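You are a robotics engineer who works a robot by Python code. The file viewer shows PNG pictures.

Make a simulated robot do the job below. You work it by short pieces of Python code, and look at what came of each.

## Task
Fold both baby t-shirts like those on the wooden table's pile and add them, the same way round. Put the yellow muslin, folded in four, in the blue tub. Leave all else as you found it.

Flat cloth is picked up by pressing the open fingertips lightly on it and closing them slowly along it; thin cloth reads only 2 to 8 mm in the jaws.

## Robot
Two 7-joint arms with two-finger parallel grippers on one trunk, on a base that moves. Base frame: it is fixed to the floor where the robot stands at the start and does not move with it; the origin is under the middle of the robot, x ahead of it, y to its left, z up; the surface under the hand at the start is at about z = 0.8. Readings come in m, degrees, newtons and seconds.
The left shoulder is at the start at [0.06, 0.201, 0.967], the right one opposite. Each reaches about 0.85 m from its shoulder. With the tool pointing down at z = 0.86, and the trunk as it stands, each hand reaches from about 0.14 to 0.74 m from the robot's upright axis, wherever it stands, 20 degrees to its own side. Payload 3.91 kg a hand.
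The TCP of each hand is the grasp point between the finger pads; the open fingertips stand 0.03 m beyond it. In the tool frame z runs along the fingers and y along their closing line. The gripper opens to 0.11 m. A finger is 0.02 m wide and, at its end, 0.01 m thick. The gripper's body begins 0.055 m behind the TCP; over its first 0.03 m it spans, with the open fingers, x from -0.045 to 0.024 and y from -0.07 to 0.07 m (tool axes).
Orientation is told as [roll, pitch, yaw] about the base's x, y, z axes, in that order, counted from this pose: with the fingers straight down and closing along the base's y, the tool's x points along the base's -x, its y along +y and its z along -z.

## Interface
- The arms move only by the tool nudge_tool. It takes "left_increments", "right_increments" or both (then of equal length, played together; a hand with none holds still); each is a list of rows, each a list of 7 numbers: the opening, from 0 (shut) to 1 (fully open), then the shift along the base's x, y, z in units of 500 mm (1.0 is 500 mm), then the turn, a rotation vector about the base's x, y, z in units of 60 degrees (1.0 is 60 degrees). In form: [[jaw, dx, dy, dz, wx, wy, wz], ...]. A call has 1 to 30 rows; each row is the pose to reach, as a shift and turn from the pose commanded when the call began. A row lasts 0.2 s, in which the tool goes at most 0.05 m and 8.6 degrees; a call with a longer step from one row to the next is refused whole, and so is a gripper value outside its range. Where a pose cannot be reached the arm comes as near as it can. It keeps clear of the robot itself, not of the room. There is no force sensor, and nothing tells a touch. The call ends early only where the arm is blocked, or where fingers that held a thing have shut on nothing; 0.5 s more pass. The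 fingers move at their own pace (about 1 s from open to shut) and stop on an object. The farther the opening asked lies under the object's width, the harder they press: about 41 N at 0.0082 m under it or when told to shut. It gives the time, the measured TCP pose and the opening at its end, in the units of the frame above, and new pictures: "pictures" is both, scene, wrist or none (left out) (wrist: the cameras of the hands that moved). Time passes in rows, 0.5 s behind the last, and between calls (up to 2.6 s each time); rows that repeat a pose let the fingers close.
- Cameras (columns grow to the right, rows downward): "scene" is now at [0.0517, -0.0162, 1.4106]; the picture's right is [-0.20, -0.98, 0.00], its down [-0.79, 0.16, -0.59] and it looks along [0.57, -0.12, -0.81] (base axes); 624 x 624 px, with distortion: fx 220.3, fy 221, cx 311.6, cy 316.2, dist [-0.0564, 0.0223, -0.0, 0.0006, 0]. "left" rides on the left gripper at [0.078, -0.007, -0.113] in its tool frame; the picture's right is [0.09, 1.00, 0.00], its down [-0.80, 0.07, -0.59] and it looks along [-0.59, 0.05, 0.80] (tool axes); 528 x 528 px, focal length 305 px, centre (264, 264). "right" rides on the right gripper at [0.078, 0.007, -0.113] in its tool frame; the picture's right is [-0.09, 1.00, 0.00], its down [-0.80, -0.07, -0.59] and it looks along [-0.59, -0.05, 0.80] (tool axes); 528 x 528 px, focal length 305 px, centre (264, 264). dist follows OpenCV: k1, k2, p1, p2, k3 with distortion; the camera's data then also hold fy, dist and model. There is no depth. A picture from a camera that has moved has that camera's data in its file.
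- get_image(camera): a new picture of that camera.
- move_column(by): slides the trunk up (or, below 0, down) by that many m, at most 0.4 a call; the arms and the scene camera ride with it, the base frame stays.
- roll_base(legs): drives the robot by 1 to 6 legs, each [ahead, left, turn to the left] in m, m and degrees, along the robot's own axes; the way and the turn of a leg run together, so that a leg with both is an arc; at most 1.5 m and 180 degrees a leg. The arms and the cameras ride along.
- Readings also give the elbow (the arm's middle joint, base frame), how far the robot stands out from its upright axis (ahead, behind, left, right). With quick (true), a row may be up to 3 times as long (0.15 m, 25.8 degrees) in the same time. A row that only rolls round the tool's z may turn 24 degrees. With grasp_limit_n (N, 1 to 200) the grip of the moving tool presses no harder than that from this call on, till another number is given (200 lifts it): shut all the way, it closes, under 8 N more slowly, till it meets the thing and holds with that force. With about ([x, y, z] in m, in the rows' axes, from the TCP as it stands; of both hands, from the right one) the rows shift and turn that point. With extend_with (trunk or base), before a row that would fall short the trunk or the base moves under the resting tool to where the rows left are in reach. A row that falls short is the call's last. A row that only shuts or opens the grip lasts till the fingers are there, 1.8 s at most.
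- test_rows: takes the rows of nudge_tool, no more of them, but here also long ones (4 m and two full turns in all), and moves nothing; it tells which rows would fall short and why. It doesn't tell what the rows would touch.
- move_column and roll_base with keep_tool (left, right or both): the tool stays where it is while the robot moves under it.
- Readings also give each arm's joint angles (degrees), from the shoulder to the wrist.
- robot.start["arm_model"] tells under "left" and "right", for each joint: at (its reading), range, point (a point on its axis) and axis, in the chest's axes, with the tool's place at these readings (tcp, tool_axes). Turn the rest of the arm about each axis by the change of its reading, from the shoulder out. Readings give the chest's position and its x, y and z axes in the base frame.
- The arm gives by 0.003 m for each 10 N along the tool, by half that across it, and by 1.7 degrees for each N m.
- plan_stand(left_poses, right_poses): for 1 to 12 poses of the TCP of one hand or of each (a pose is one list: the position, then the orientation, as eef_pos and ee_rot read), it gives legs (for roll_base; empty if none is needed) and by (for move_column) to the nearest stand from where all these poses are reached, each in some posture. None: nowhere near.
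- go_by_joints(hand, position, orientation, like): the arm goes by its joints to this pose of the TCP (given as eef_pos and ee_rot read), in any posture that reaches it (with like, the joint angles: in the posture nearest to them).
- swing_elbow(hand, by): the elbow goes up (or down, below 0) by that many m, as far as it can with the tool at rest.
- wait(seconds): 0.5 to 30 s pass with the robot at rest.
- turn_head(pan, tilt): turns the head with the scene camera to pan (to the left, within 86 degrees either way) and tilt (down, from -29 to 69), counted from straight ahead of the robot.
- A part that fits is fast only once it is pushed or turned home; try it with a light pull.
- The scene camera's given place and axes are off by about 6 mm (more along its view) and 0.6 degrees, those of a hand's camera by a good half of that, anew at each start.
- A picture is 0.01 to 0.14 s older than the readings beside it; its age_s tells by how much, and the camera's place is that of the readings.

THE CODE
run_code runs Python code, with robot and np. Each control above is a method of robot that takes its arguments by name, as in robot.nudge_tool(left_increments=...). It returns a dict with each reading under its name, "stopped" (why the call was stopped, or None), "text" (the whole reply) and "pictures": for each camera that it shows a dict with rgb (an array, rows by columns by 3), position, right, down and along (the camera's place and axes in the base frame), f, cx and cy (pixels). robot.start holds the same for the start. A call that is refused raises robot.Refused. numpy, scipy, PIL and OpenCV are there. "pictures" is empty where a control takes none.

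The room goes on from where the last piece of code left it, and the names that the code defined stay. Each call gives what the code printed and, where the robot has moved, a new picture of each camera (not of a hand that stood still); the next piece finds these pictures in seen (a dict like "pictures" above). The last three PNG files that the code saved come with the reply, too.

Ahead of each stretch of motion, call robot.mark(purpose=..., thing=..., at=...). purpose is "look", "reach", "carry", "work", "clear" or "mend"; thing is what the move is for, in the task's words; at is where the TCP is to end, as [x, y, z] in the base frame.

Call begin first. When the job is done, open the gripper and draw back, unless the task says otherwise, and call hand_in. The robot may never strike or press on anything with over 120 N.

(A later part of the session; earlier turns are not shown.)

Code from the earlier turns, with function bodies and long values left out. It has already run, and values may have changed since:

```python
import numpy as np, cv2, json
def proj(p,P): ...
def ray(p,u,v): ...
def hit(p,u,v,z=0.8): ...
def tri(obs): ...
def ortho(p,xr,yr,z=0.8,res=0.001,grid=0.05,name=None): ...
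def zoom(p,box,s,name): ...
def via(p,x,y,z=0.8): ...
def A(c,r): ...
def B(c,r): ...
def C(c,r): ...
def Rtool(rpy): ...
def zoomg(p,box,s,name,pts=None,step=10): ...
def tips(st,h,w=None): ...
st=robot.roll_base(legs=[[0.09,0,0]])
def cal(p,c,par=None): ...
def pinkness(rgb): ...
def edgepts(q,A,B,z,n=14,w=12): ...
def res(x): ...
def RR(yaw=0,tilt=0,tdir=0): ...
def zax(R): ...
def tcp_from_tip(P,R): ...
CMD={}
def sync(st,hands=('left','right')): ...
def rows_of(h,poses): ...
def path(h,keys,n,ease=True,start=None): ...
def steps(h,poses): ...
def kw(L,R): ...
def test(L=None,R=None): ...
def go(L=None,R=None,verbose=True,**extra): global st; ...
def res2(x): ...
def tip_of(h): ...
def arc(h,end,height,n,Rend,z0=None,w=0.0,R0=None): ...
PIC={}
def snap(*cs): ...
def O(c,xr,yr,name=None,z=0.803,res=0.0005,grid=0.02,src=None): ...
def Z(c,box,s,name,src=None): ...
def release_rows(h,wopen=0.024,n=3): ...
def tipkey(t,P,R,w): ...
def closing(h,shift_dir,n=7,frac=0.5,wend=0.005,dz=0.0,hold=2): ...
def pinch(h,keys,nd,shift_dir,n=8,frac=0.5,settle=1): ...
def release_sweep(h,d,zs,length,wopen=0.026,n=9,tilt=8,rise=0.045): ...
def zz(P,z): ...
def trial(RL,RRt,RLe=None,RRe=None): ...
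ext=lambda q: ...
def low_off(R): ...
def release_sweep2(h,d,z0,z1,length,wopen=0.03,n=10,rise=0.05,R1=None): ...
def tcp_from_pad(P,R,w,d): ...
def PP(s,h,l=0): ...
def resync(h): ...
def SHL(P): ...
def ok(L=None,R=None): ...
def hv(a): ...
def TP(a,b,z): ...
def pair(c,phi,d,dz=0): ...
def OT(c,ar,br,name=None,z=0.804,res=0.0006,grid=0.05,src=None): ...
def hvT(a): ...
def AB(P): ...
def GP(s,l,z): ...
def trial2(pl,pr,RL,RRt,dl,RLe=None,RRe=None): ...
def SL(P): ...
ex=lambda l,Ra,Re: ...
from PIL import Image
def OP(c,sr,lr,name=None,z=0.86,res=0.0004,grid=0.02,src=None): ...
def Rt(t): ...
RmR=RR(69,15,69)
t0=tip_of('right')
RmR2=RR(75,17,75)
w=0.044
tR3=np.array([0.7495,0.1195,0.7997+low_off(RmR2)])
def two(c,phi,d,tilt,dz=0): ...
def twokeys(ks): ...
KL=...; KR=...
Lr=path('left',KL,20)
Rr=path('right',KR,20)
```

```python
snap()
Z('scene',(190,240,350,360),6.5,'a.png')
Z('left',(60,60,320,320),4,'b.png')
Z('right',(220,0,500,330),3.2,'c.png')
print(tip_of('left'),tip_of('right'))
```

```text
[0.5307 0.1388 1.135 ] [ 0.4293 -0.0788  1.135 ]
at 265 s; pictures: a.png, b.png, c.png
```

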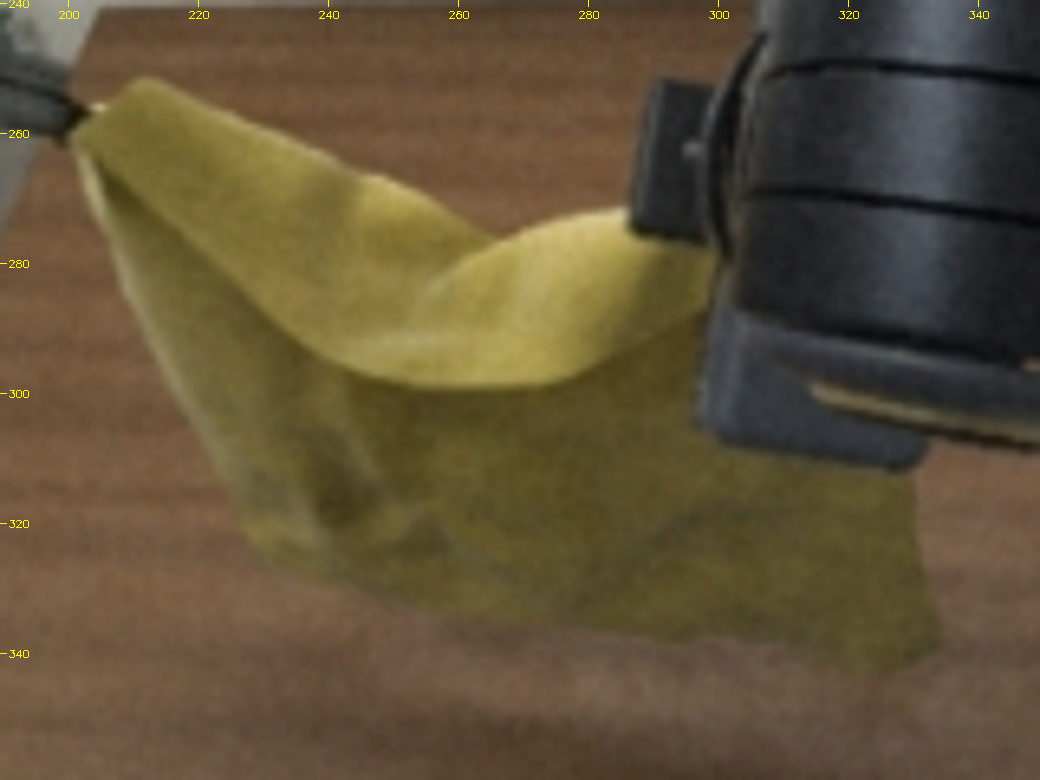

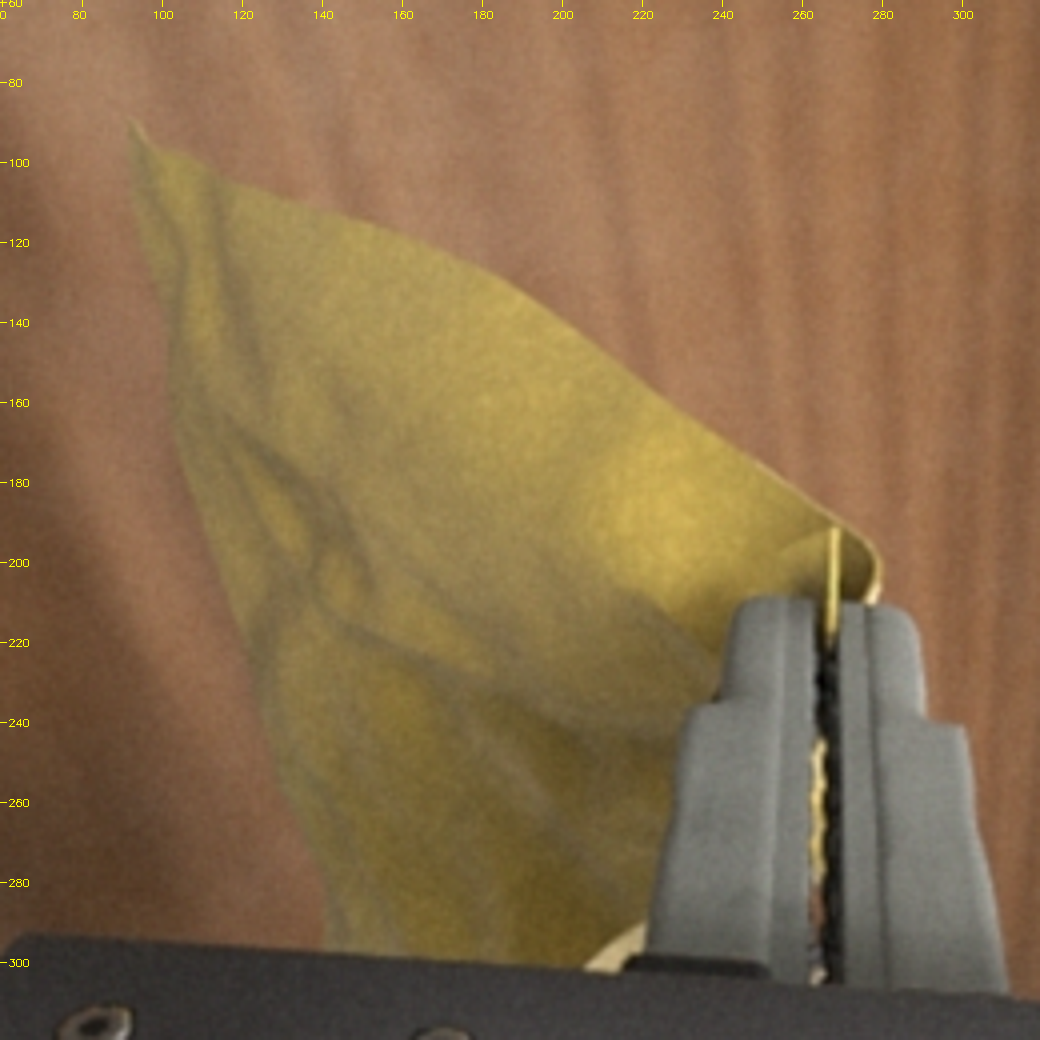

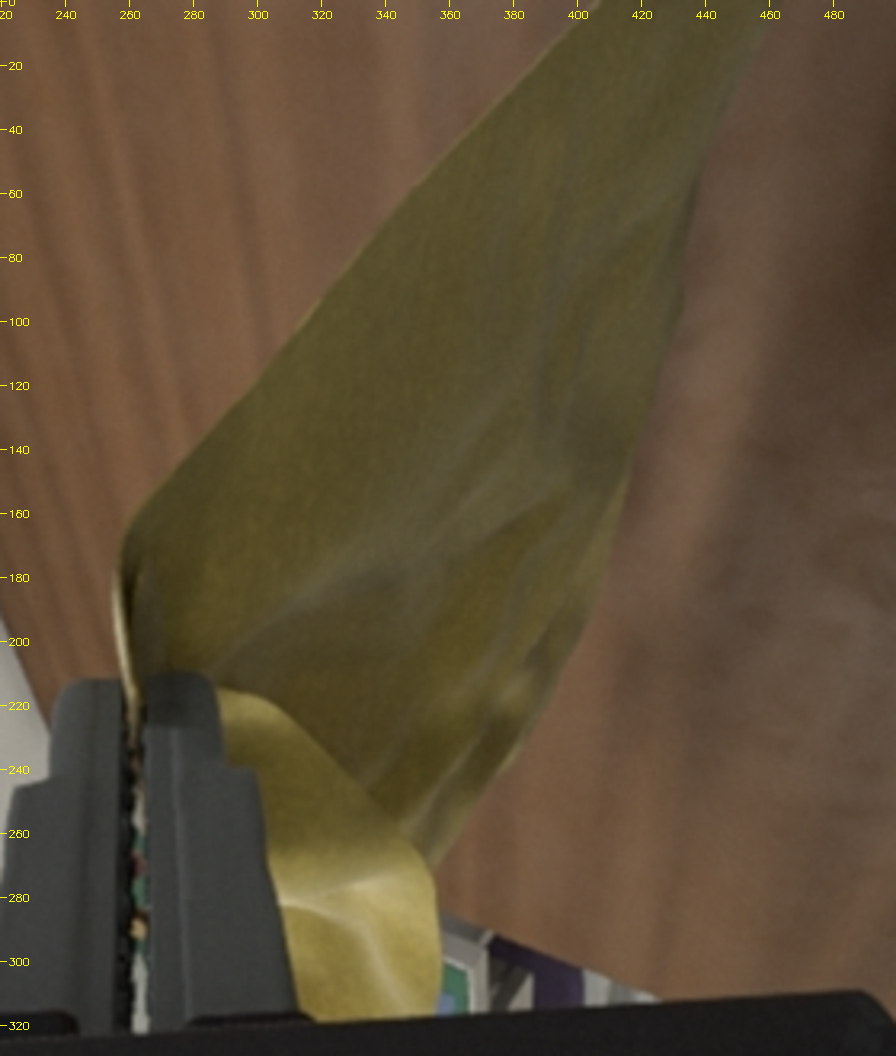

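```python
S=cal(PIC['scene'],'scene'); Lc=cal(PIC['left'],'left'); Rc=cal(PIC['right'],'right')
X,e=tri([(S,227,321),(Lc,93,89)]); print('low left',X,e, np.linalg.norm(X-tip_of('left')))
for z in (X[2],X[2]-0.01,X[2]+0.01):
    for uv in((334,338),(325,343)):
        P=hit(S,*uv,z); print(z,uv,P.round(3),np.linalg.norm(P-X).round(3),np.linalg.norm(P-tip_of('right')).round(3),proj(Rc,P).round())
# top edge lowest point: scene (258,299); right cam (357,300)
X2,e=tri([(S,262,299),(Rc,357,300)]); print(X2,e,np.linalg.norm(X2-tip_of('left'))+np.linalg.norm(X2-tip_of('right')))
for z in(1.13,1.11,1.09,1.07,1.05):
    pts=[tip_of('left')]+[hit(S,u_,v_,1.135-(1.135-z)*f) for u_,v_,f in((220,277,.45),(240,295,.85),(258,299,1),(277,298,.95),(297,288,.6))]+[tip_of('right')]
    print(z,sum(np.linalg.norm(np.diff(pts,axis=0),axis=1)).round(3),proj(Rc,np.array(pts[1:-1])).round().tolist())
```

```text
low left [0.5494 0.1569 0.8664] [array([-0.8,  1.2]), array([4.9, 1.8])] 0.26981612751153744
0.8664423353665897 (334, 338) [ 0.428 -0.151  0.866] 0.331 0.278 [456. -63.]
0.8664423353665897 (325, 343) [ 0.418 -0.122  0.866] 0.308 0.272 [473. -20.]
0.8564423353665896 (334, 338) [ 0.434 -0.154  0.856] 0.332 0.289 [453. -65.]
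0.8564423353665896 (325, 343) [ 0.423 -0.124  0.856] 0.308 0.282 [470. -23.]
0.8764423353665897 (334, 338) [ 0.423 -0.149  0.876] 0.331 0.268 [460. -60.]
0.8764423353665897 (325, 343) [ 0.413 -0.12   0.876] 0.309 0.262 [476. -17.]
[0.424  0.0187 1.0902] [array([-0. , -0.3]), array([ 0.9, -0.2])] 0.2741288600023434
1.13 0.303 [[317.0, 377.0], [363.0, 381.0], [375.0, 364.0], [372.0, 333.0], [329.0, 278.0]]
1.11 0.288 [[315.0, 366.0], [356.0, 356.0], [366.0, 332.0], [363.0, 300.0], [324.0, 257.0]]
1.09 0.286 [[313.0, 356.0], [351.0, 335.0], [359.0, 306.0], [355.0, 274.0], [319.0, 238.0]]
1.07 0.295 [[312.0, 347.0], [347.0, 317.0], [353.0, 285.0], [349.0, 253.0], [315.0, 223.0]]
1.05 0.313 [[310.0, 339.0], [343.0, 302.0], [348.0, 268.0], [343.0, 235.0], [312.0, 209.0]]
at 265 s; pictures: none, as the robot has not moved
```

```python
mu,mv=hv(-25),hv(65); N0=np.array([0.495,-0.015,0])
def MP(p,q,H): return N0+mu*p+mv*q+[0,0,0.802+H]
def PQ(P): d=np.array(P)-N0; return np.round([d@mu,d@mv,P[2]-0.802],4)
def OM(c,pr,qr_,name=None,z=0.804,res=0.0005,grid=0.02,src=None):
    q=dict(cal((src or PIC)[c],c)); M=np.array([mu,mv,[0,0,1]])
    q['position']=M@(q['position']-N0)
    for kk in('right','down','along'): q[kk]=M@q[kk]
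    return ortho(q,pr,qr_,z=z,res=res,grid=grid,name=name)
KL,KR=twokeys([(0.22,MP(-0.04,0.008,0.30),65,0.27,40),(0.38,MP(-0.025,0.002,0.265),65,0.272,36),(0.6,MP(0.06,0,0.212),65,0.272,24),(0.82,MP(0.145,0,0.15),65,0.272,12),(1,MP(0.195,0,0.105),65,0.272,6)])
Lr=path('left',KL,22); Rr=path('right',KR,22)
if ok(Lr,Rr):
    robot.mark(purpose='work',thing='yellow muslin (lay the lower half)',at=[float(x) for x in Rr[-1][0]])
    go(Lr,Rr)
    snap()
    Z('scene',(200,220,400,380),5.2,'a.png')
    OM('scene',(-0.08,0.3),(-0.22,0.22),name='b.png')
```

```text
left pos [0.726, 0.027, 0.9367] err mm [-0.5 -0.1  0.9] rot [6.0, 0.0, -115.1] w 0.0017 q [-0.7, 71.1, 69.7, 44.8, -79.4, 97.2, -74.9]
right pos [0.607, -0.2278, 0.9349] err mm [-1.  -0.7  0.3] rot [-6.4, -17.1, 67.2] w 0.0021 q [-129.0, -51.8, -94.3, 93.6, -65.3, 78.9, -27.5]
at 271 s; pictures: scene, right, left, a.png, b.png
```

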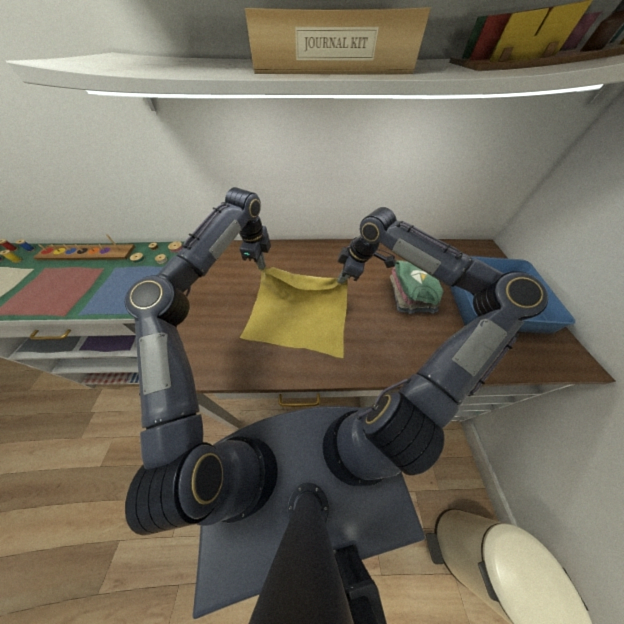

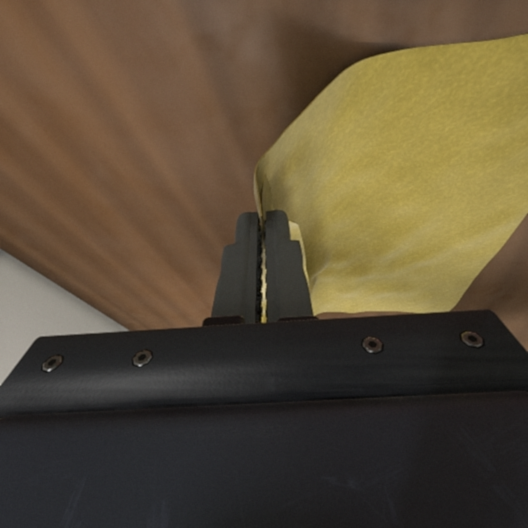

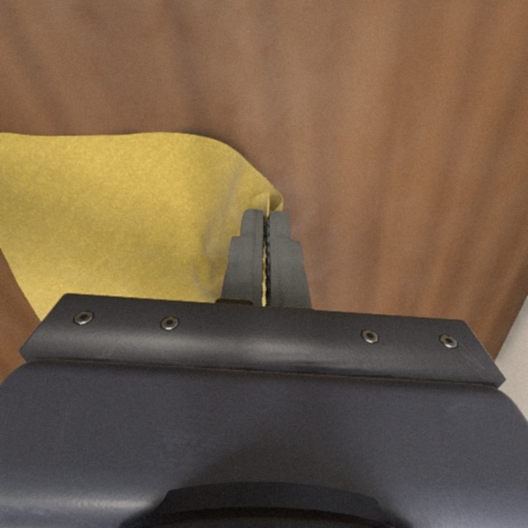

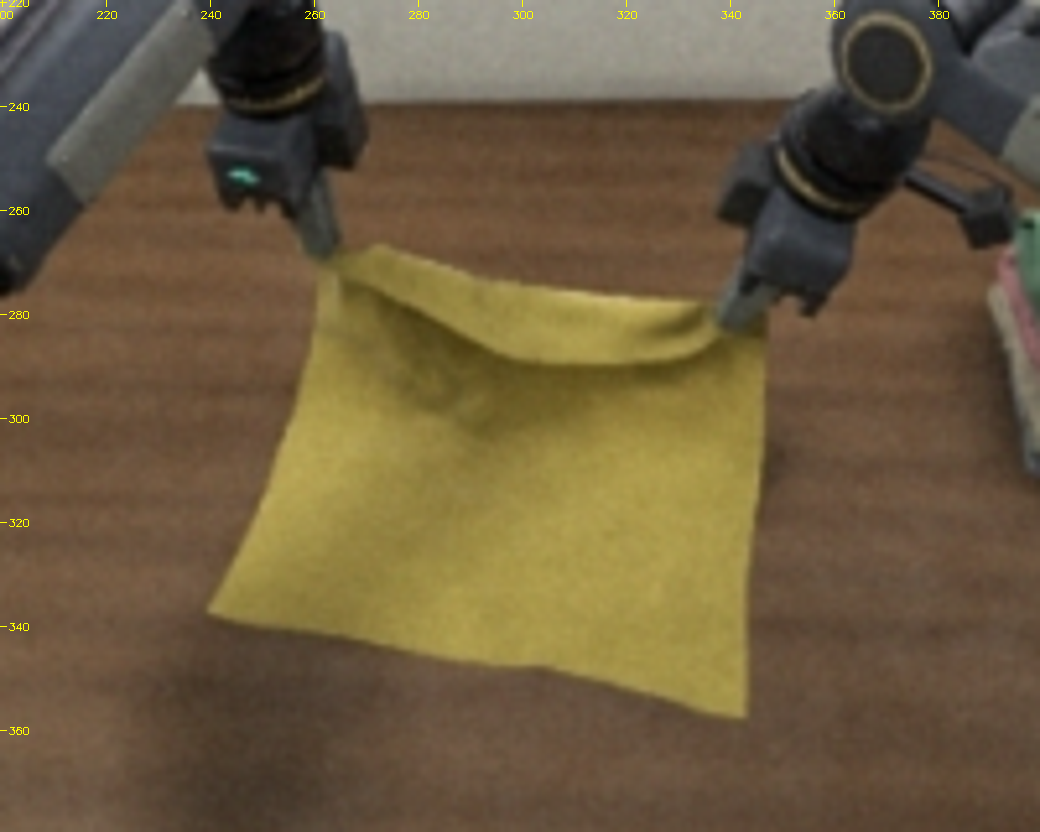

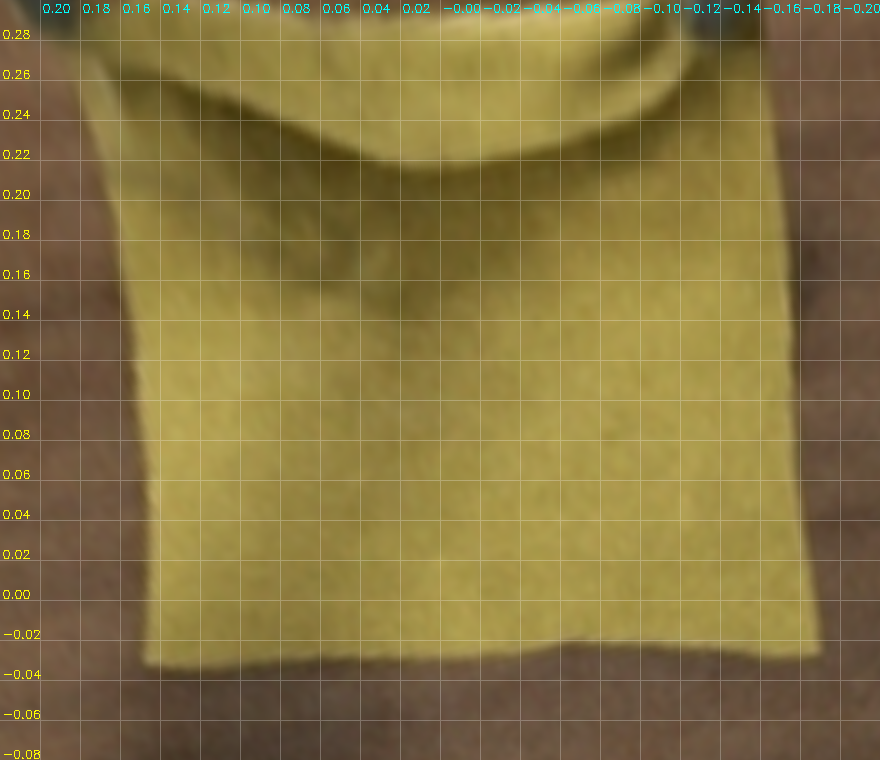

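```python
print(st['right_elbow'],st['left_elbow'])
def HL(tilt): return RR(0,tilt,-25)*RR(-115)
def HR(tilt,lean=17): return RR(0,tilt,-25)*RR(65,lean,65)
KL=[tipkey(0.3,MP(0.14,0.131,0.112),HL(10),0),tipkey(0.62,MP(0.07,0.128,0.088),HL(12),0),tipkey(0.85,MP(0.027,0.126,0.045),HL(8),0),tipkey(1,MP(0.012,0.126,0.016),HL(3),0)]
KR=[tipkey(0.3,MP(0.147,-0.149,0.108),HR(10),0),tipkey(0.62,MP(0.08,-0.158,0.084),HR(12),0),tipkey(0.85,MP(0.04,-0.163,0.044),HR(8),0),tipkey(1,MP(0.026,-0.164,0.018),HR(3),0)]
Lr=path('left',KL,15); Rr=path('right',KR,15)
if ok(Lr,Rr):
    robot.mark(purpose='work',thing='yellow muslin (first fold)',at=[float(x) for x in Rr[-1][0]])
    go(Lr,Rr)
    snap()
    OM('scene',(-0.08,0.22),(-0.24,0.2),name='a.png')
    OM('left',(-0.08,0.18),(0.0,0.2),name='b.png',res=0.0003)
    OM('right',(-0.08,0.18),(-0.24,-0.04),name='c.png',res=0.0003)
    print(st['right_elbow'],st['left_elbow'])
```

```text
[0.319, -0.467, 1.093] [0.472, 0.234, 1.071]
left pos [0.5565, 0.0952, 0.8482] err mm [-1.3  0.4  1.2] rot [2.8, -0.2, -114.9] w 0.0017 q [28.3, 64.2, 74.3, 100.8, -76.4, 87.3, -48.4]
right pos [0.4435, -0.1819, 0.848] err mm [-0.9 -0.2  0.3] rot [-2.9, -17.2, 66.1] w 0.0021 q [-113.2, -48.8, -91.3, 131.3, -69.6, 63.0, -5.8]
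[0.251, -0.498, 1.097] [0.421, 0.387, 1.056]
at 274 s; pictures: scene, right, left, a.png, b.png, c.png
```

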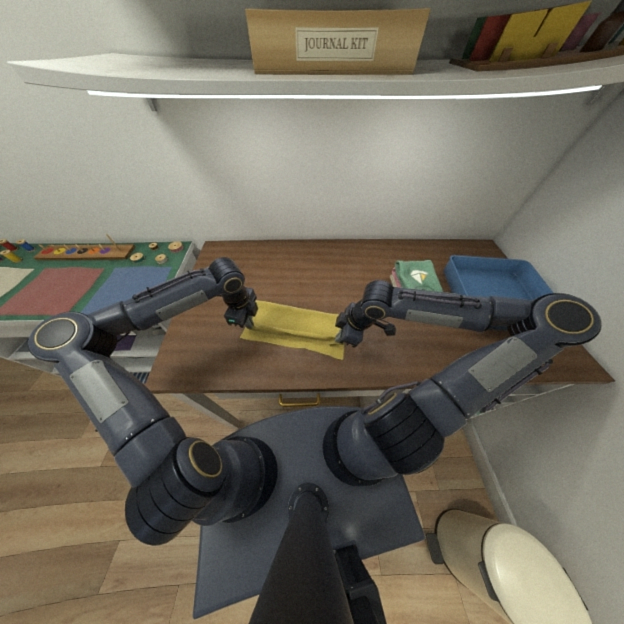

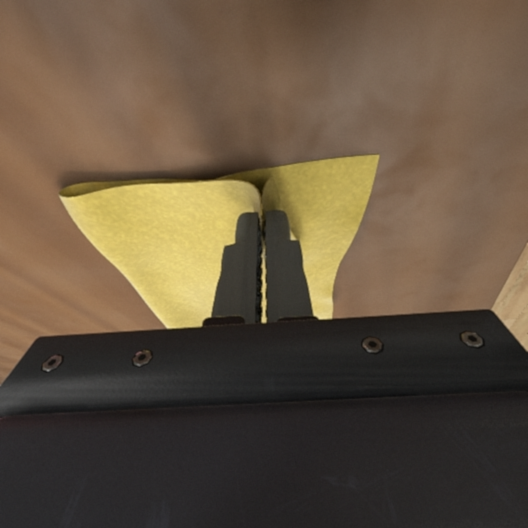

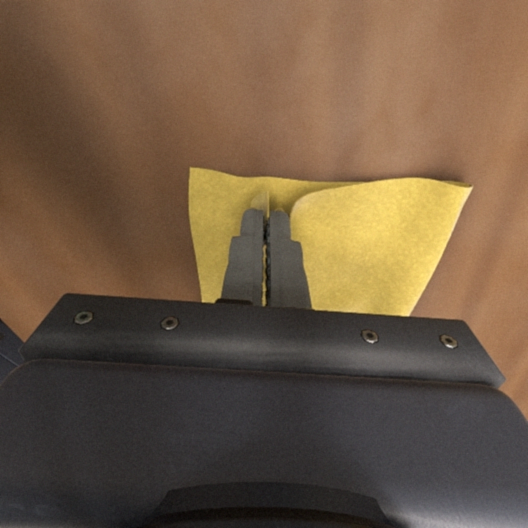

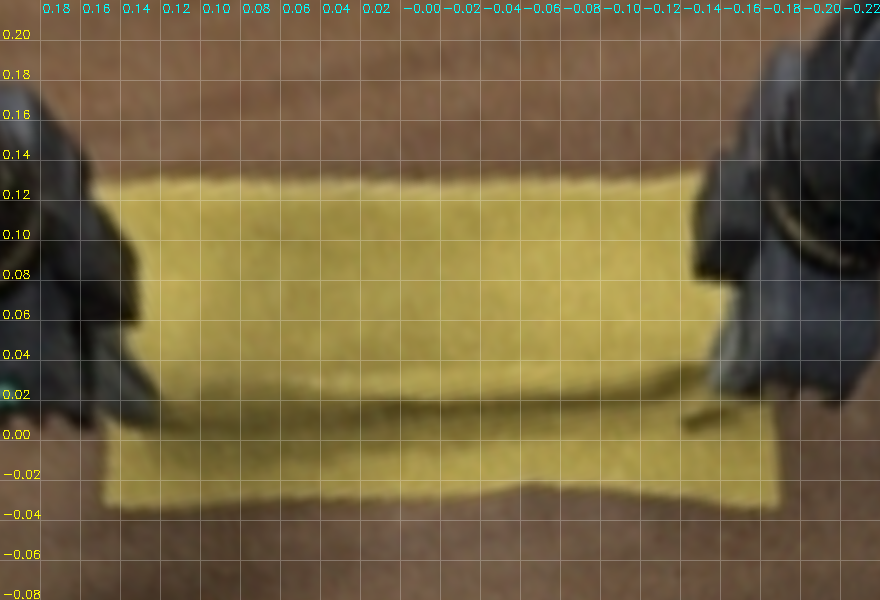

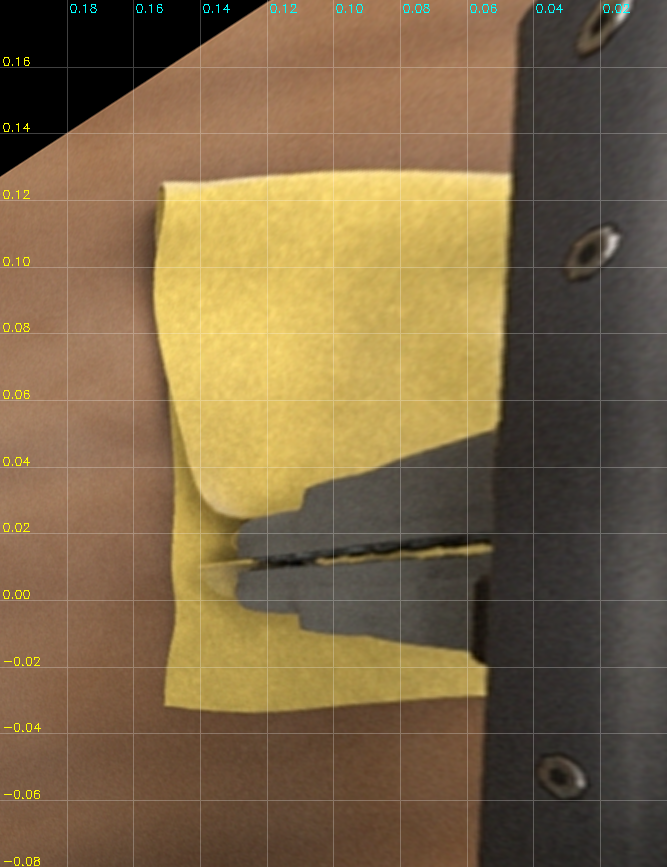

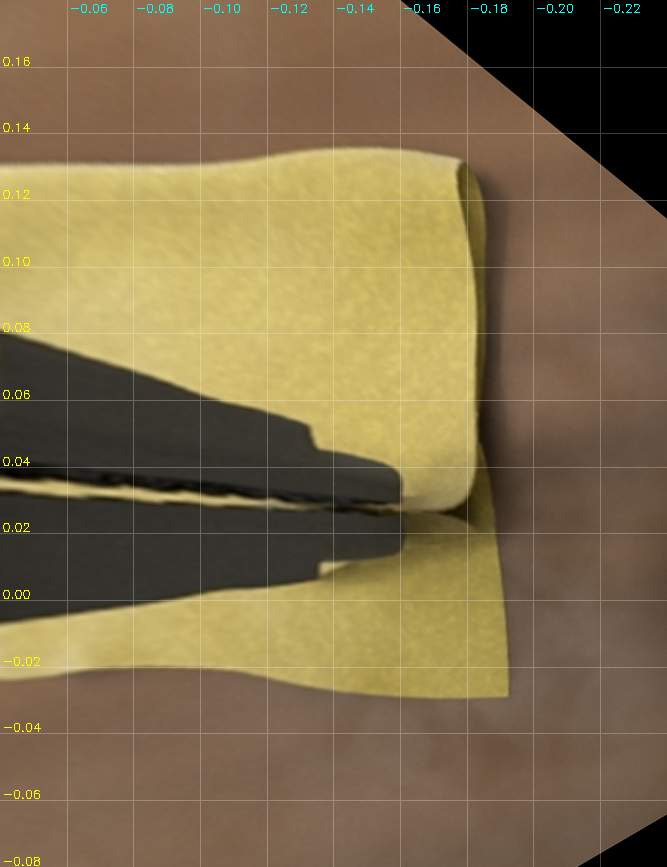

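```python
def enh(c,box,s,name):
    im=Image.fromarray(PIC[c]['rgb']).crop(box); im=im.resize((int(im.width*s),int(im.height*s)),Image.BICUBIC)
    a=np.asarray(im).astype(float); g=a[...,:2].mean(2); m=(a[...,1]>a[...,2]*1.45)&(a[...,1]>a[...,0]*0.78)
    lo,hi=np.percentile(g[m],[1,99.5]); o=np.clip((g-lo)/(hi-lo),0,1)*255
    Image.fromarray(o.astype(np.uint8)).save(name)
enh('left',(170,150,350,310),6,'a.png'); enh('right',(220,140,400,325),6,'b.png'); enh('scene',(230,290,360,370),8,'c.png')
```

```text
at 274 s; pictures: a.png, b.png, c.png
```

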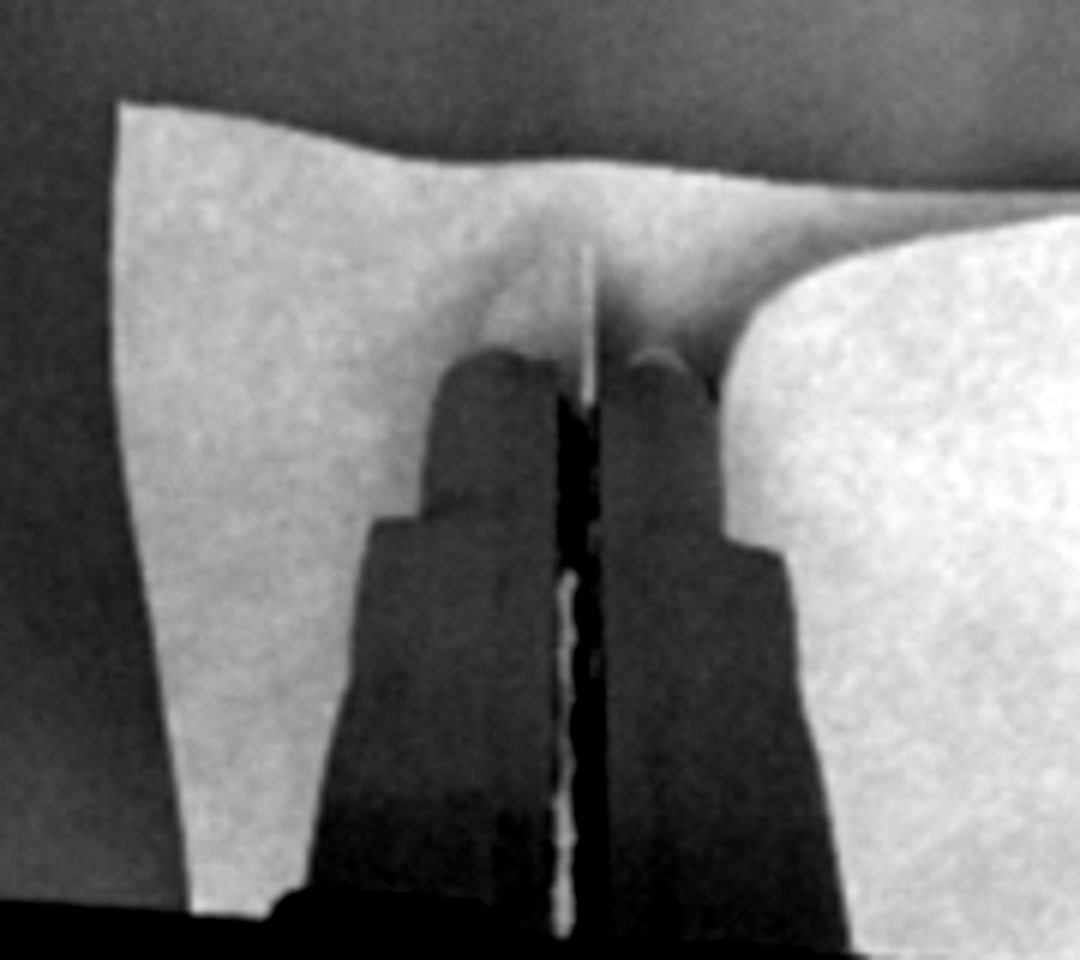

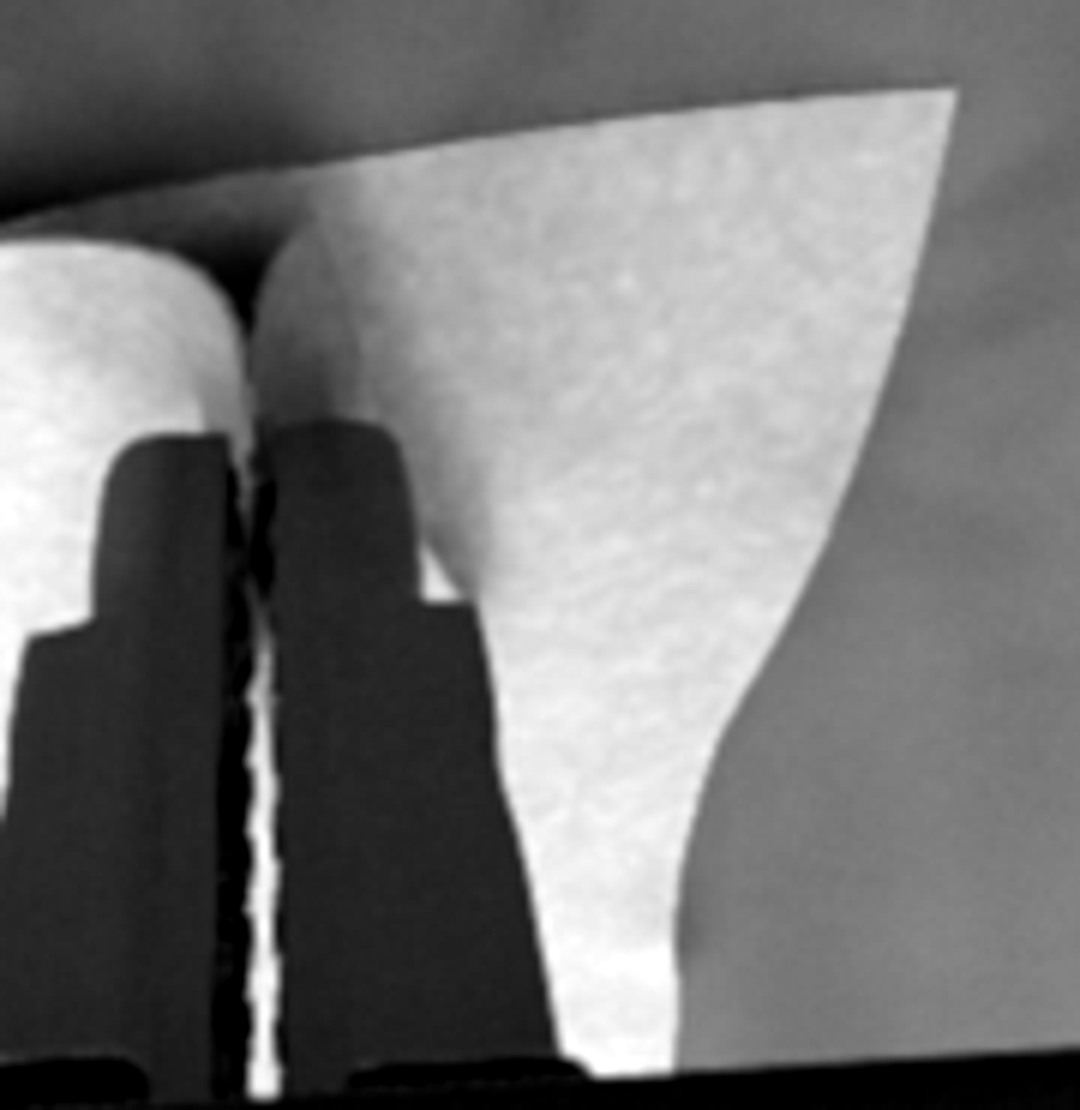

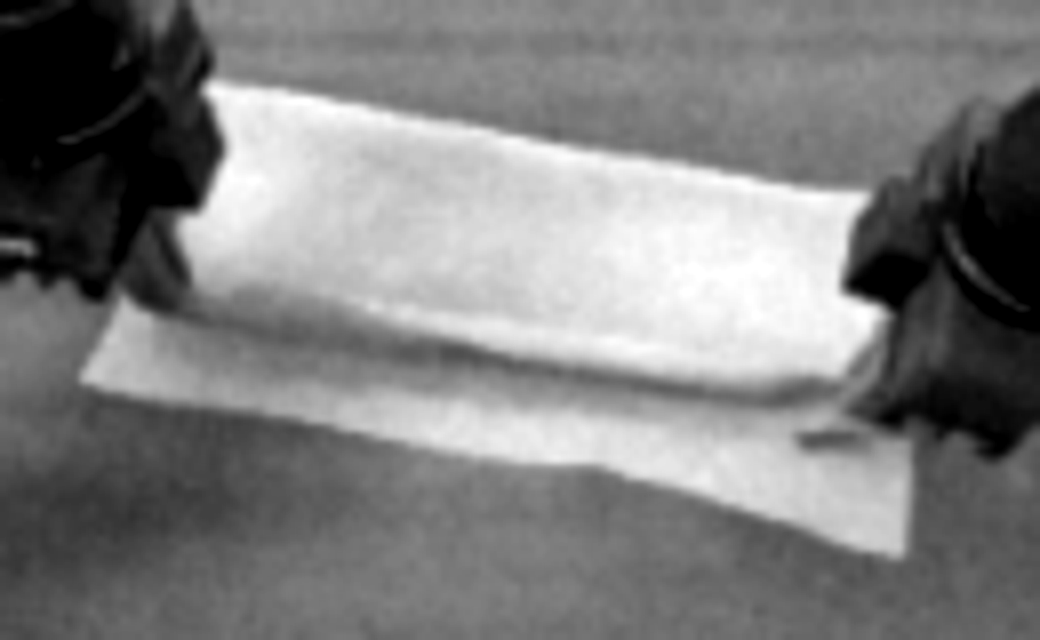

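```python
def unpinch(h,P,R,d,wend,n=6,rise=0.045):
    rows=path(h,[tipkey(1,P,R,0)],3); p=np.array(rows[-1][0])
    rows+=[(p+d*max(w_-0.002,0)/2,R,w_) for w_ in np.linspace(0,wend,n+1)[1:]]
    rows+=[rows[-1]]*2
    rows+=path(h,[(1,rows[-1][0]+[0,0,rise],R,wend)],4,start=rows[-1])
    return rows
Lr=unpinch('left',zz(MP(0.011,0.128,0),0.8027),HL(0),-mu,0.036)
Rr=unpinch('right',zz(MP(0.024,-0.165,0),0.8033+low_off(HR(0))),HR(0),-mu,0.044)
if ok(Lr,Rr):
    robot.mark(purpose='clear',thing='yellow muslin (first fold)',at=[float(x) for x in Rr[-1][0]])
    go(Lr,Rr)
    snap()
    OM('scene',(-0.08,0.22),(-0.24,0.2),name='a.png')
    OM('left',(-0.08,0.18),(0.0,0.2),name='b.png',res=0.0003)
    OM('right',(-0.08,0.18),(-0.24,-0.04),name='c.png',res=0.0003)
```

```text
left pos [0.5424, 0.1034, 0.878] err mm [-1.3 -0.1  1.3] rot [-0.2, -0.2, -115.0] w 0.0361 q [28.3, 61.1, 77.2, 100.1, -70.9, 92.1, -49.3]
right pos [0.4231, -0.1739, 0.8802] err mm [-1.3 -0.4  1.2] rot [0.1, -17.0, 65.3] w 0.0435 q [-111.2, -46.2, -82.9, 131.2, -60.1, 67.4, -6.1]
at 278 s; pictures: scene, right, left, a.png, b.png, c.png
```

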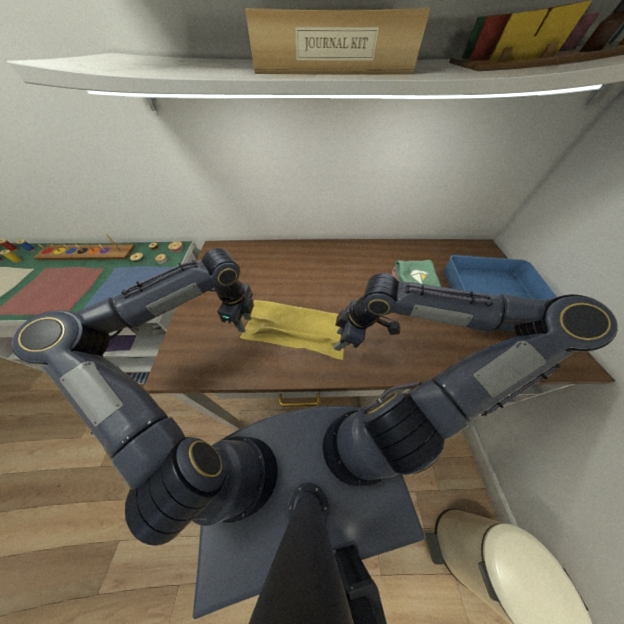

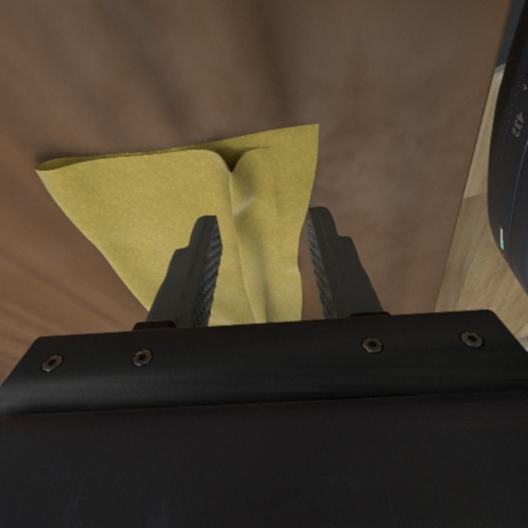

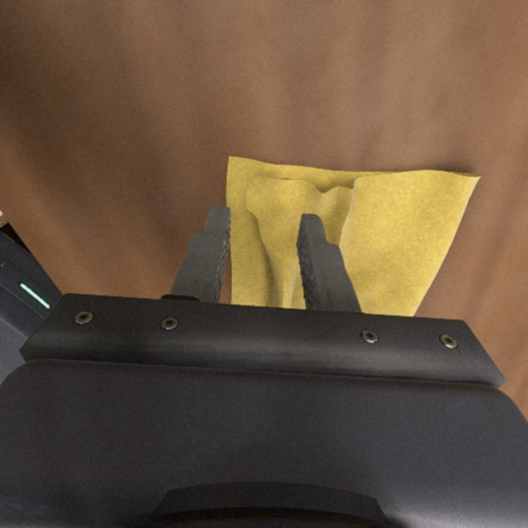

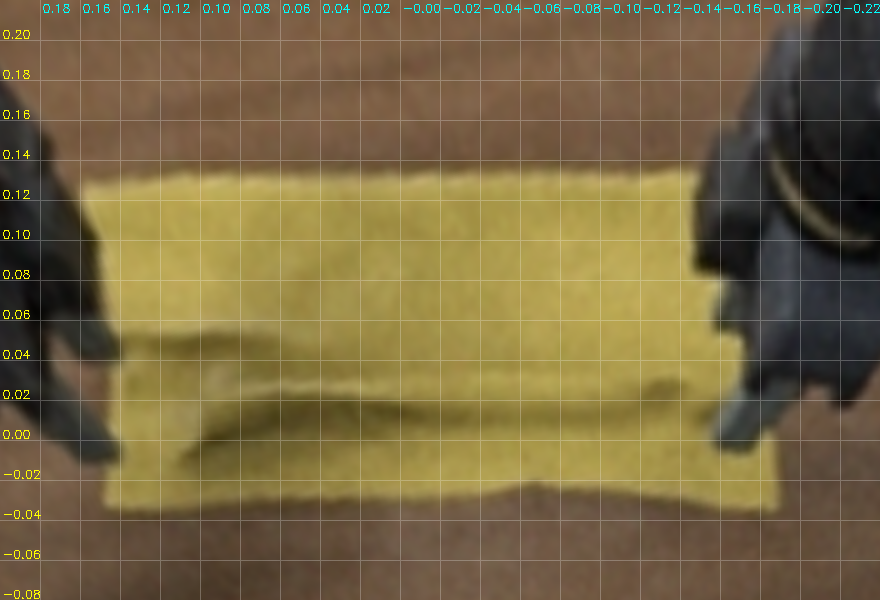

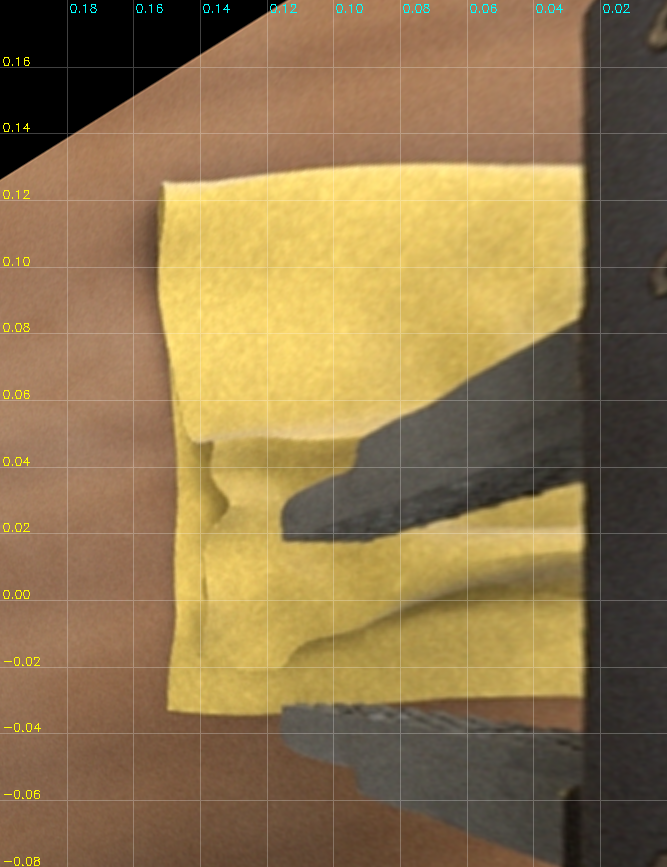

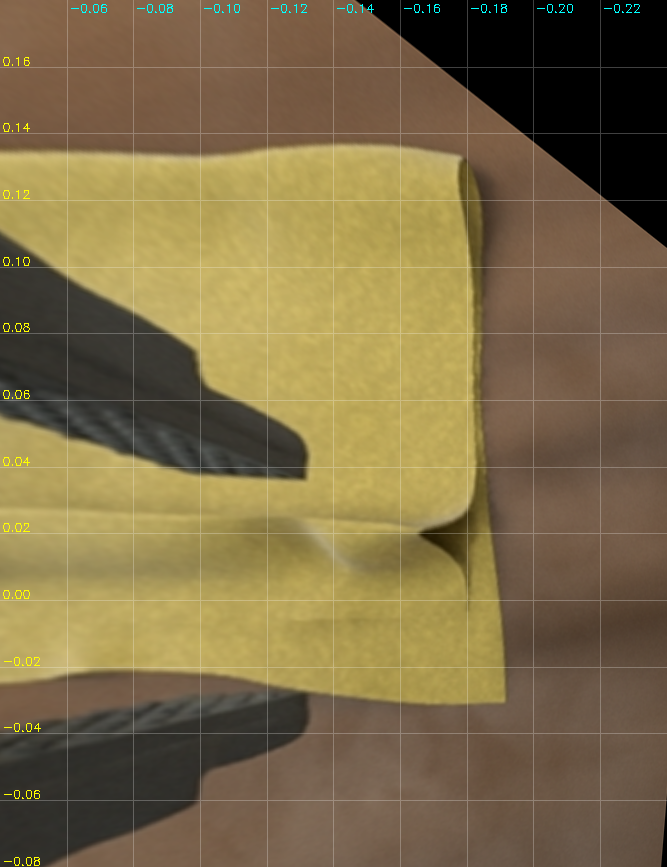

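```python
def spread(h,pn,pf,q,R,pull,z=0.8013,n=6,nd=6,rise=0.05):
    w0=pf-pn; P=zz(MP((pn+pf)/2,q,0),z+low_off(R))
    rows=path(h,[tipkey(0.6,P+[0,0,0.02],R,w0),tipkey(1,P,R,w0)],nd); rows+=[rows[-1]]; p=np.array(rows[-1][0])
    rows+=[(p-mu*d/2,R,w0+d) for d in np.linspace(0,pull,n+1)[1:]]
    rows+=[rows[-1]]*2
    rows+=path(h,[(1,rows[-1][0]+[0,0,rise],R,w0+pull)],4,start=rows[-1])
    return rows
Lr=spread('left',-0.007,0.062,0.123,HL(0),0.021)
Rr=spread('right',0.005,0.045,-0.162,HR(0,0),0.028)
if ok(Lr,Rr):
    robot.mark(purpose='work',thing='yellow muslin (smooth the first fold)',at=[float(x) for x in Rr[-1][0]])
    go(Lr,Rr)
    snap()
    OM('scene',(-0.08,0.22),(-0.24,0.2),name='a.png')
    OM('left',(-0.08,0.18),(0.0,0.2),name='b.png',res=0.0003)
    OM('right',(-0.08,0.18),(-0.24,-0.04),name='c.png',res=0.0003)
```

```text
NOT OK right hand would fall short: row 4, 5, 6, 7, 8, 9, 10, 11, 12, 13, 14, 15, 16, 17, 18, 19 (row 4: joint 1 at its end (1 is at the shoulder); short by 0.006 m and 2.0 degrees; another posture of the arm reaches the last pose; with extend_with the robot looks for a place from which the rows are in reach) [(0.0147, np.float64(0.0)), (0.0146, np.float64(5.67))]
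at 278 s; pictures: scene
```

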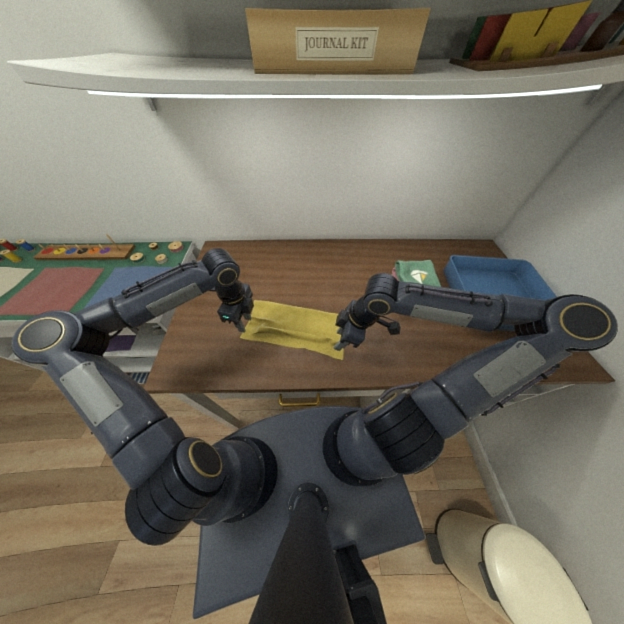

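```python
c=CMD['right']
Rr=path('right',[(1,c['p']+[0.004,0,0.04],c['R'],0.04)],3)
tgt=tcp_from_tip(zz(MP(0.025,-0.162,0),0.88),HR(0,0))
if ok(None,Rr):
    robot.mark(purpose='reach',thing='yellow muslin (smooth the first fold)',at=[float(x) for x in tgt])
    go(None,Rr)
    try:
        st=robot.go_by_joints(hand='right',position=[float(x) for x in tgt],orientation=[0,0,65],like=[-15,20,-20,115,0,60,-70])
        print(st['text'][:900]); 
        CMD['right']=dict(p=tgt,R=HR(0,0),w=0.04)
    except robot.Refused as e: print('refused',e)
```

```text
right pos [0.4273, -0.1729, 0.9206] err mm [-1.1  0.6  1.6] rot [0.1, -17.0, 65.3] w 0.0407 q [-110.9, -44.2, -76.2, 126.8, -53.8, 72.8, -7.7]
time: 281.6
left_eef_pos: [0.5425, 0.1043, 0.8778]
left_ee_rot: [-0.2, -0.2, -115.0]
left_gripper_width: 0.0361
left_joint angles: [28.3, 61.1, 77.1, 100.2, -71.0, 92.1, -49.3]
left_elbow: [0.413, 0.389, 1.072]
right_eef_pos: [0.4491, -0.1716, 0.9089]
right_ee_rot: [-0.2, 0.1, 65.0]
right_gripper_width: 0.0407
right_joint angles: [-33.2, 12.4, -20.3, 118.9, -18.9, 55.5, -40.4]
right_elbow: [0.212, -0.278, 1.291]
trunk travel left (down, up): [-0.411, 0.179]
robot x, y, heading: [0.0902, -0.0009, -0.0]
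stands out: [0.51, 0.29, 0.46, 0.34]
chest position: [0.0938, 0.0, 0.9669]
chest axes: [[1.0, -0.0019, -0.0018], [0.0019, 1.0, -0.0001], [0.0018, 0.0001, 1.0]]
head pan, tilt: [-11.6, 54.0]
at 282 s; pictures: scene, right
```

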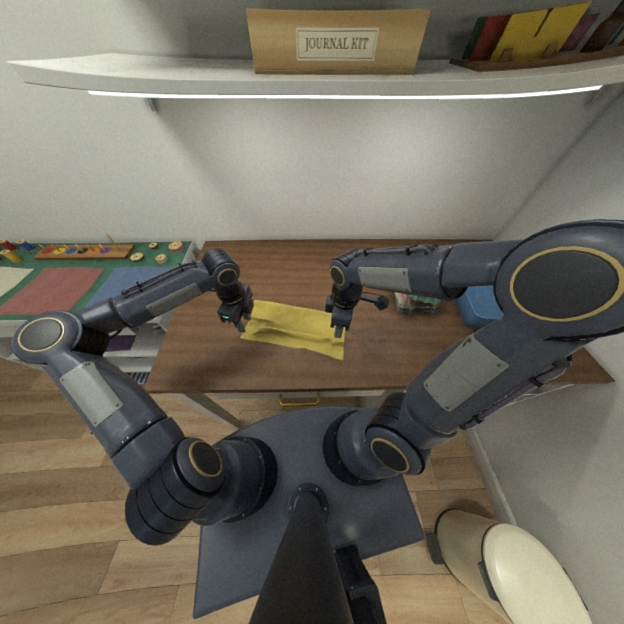

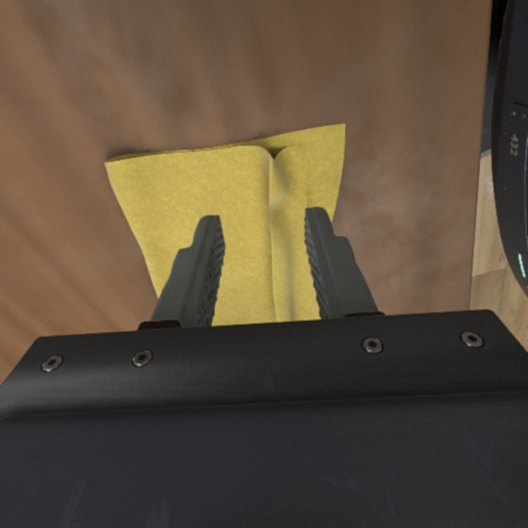

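```python
Lr=spread('left',-0.007,0.062,0.123,HL(0),0.021,nd=7)
Rr=spread('right',0.005,0.045,-0.162,HR(0,0),0.028,z=0.8016,nd=7)
if ok(Lr,Rr):
    robot.mark(purpose='work',thing='yellow muslin (smooth the first fold)',at=[float(x) for x in Rr[-1][0]])
    go(Lr,Rr)
    snap()
    OM('scene',(-0.08,0.22),(-0.24,0.2),name='a.png')
    OM('left',(-0.08,0.18),(0.0,0.2),name='b.png',res=0.0003)
    OM('right',(-0.08,0.18),(-0.24,-0.04),name='c.png',res=0.0003)
```

```text
left pos [0.5617, 0.089, 0.8811] err mm [-0.7 -0.3  0.8] rot [-0.1, -0.3, -114.9] w 0.0899 q [24.5, 62.5, 75.6, 95.0, -71.5, 92.7, -50.5]
right pos [0.4363, -0.1656, 0.8803] err mm [-0.2  0.9 -0.3] rot [-0.1, 0.2, 65.1] w 0.0676 q [-32.8, 14.6, -20.1, 123.5, -19.8, 49.1, -38.2]
at 287 s; pictures: scene, right, left, a.png, b.png, c.png
```

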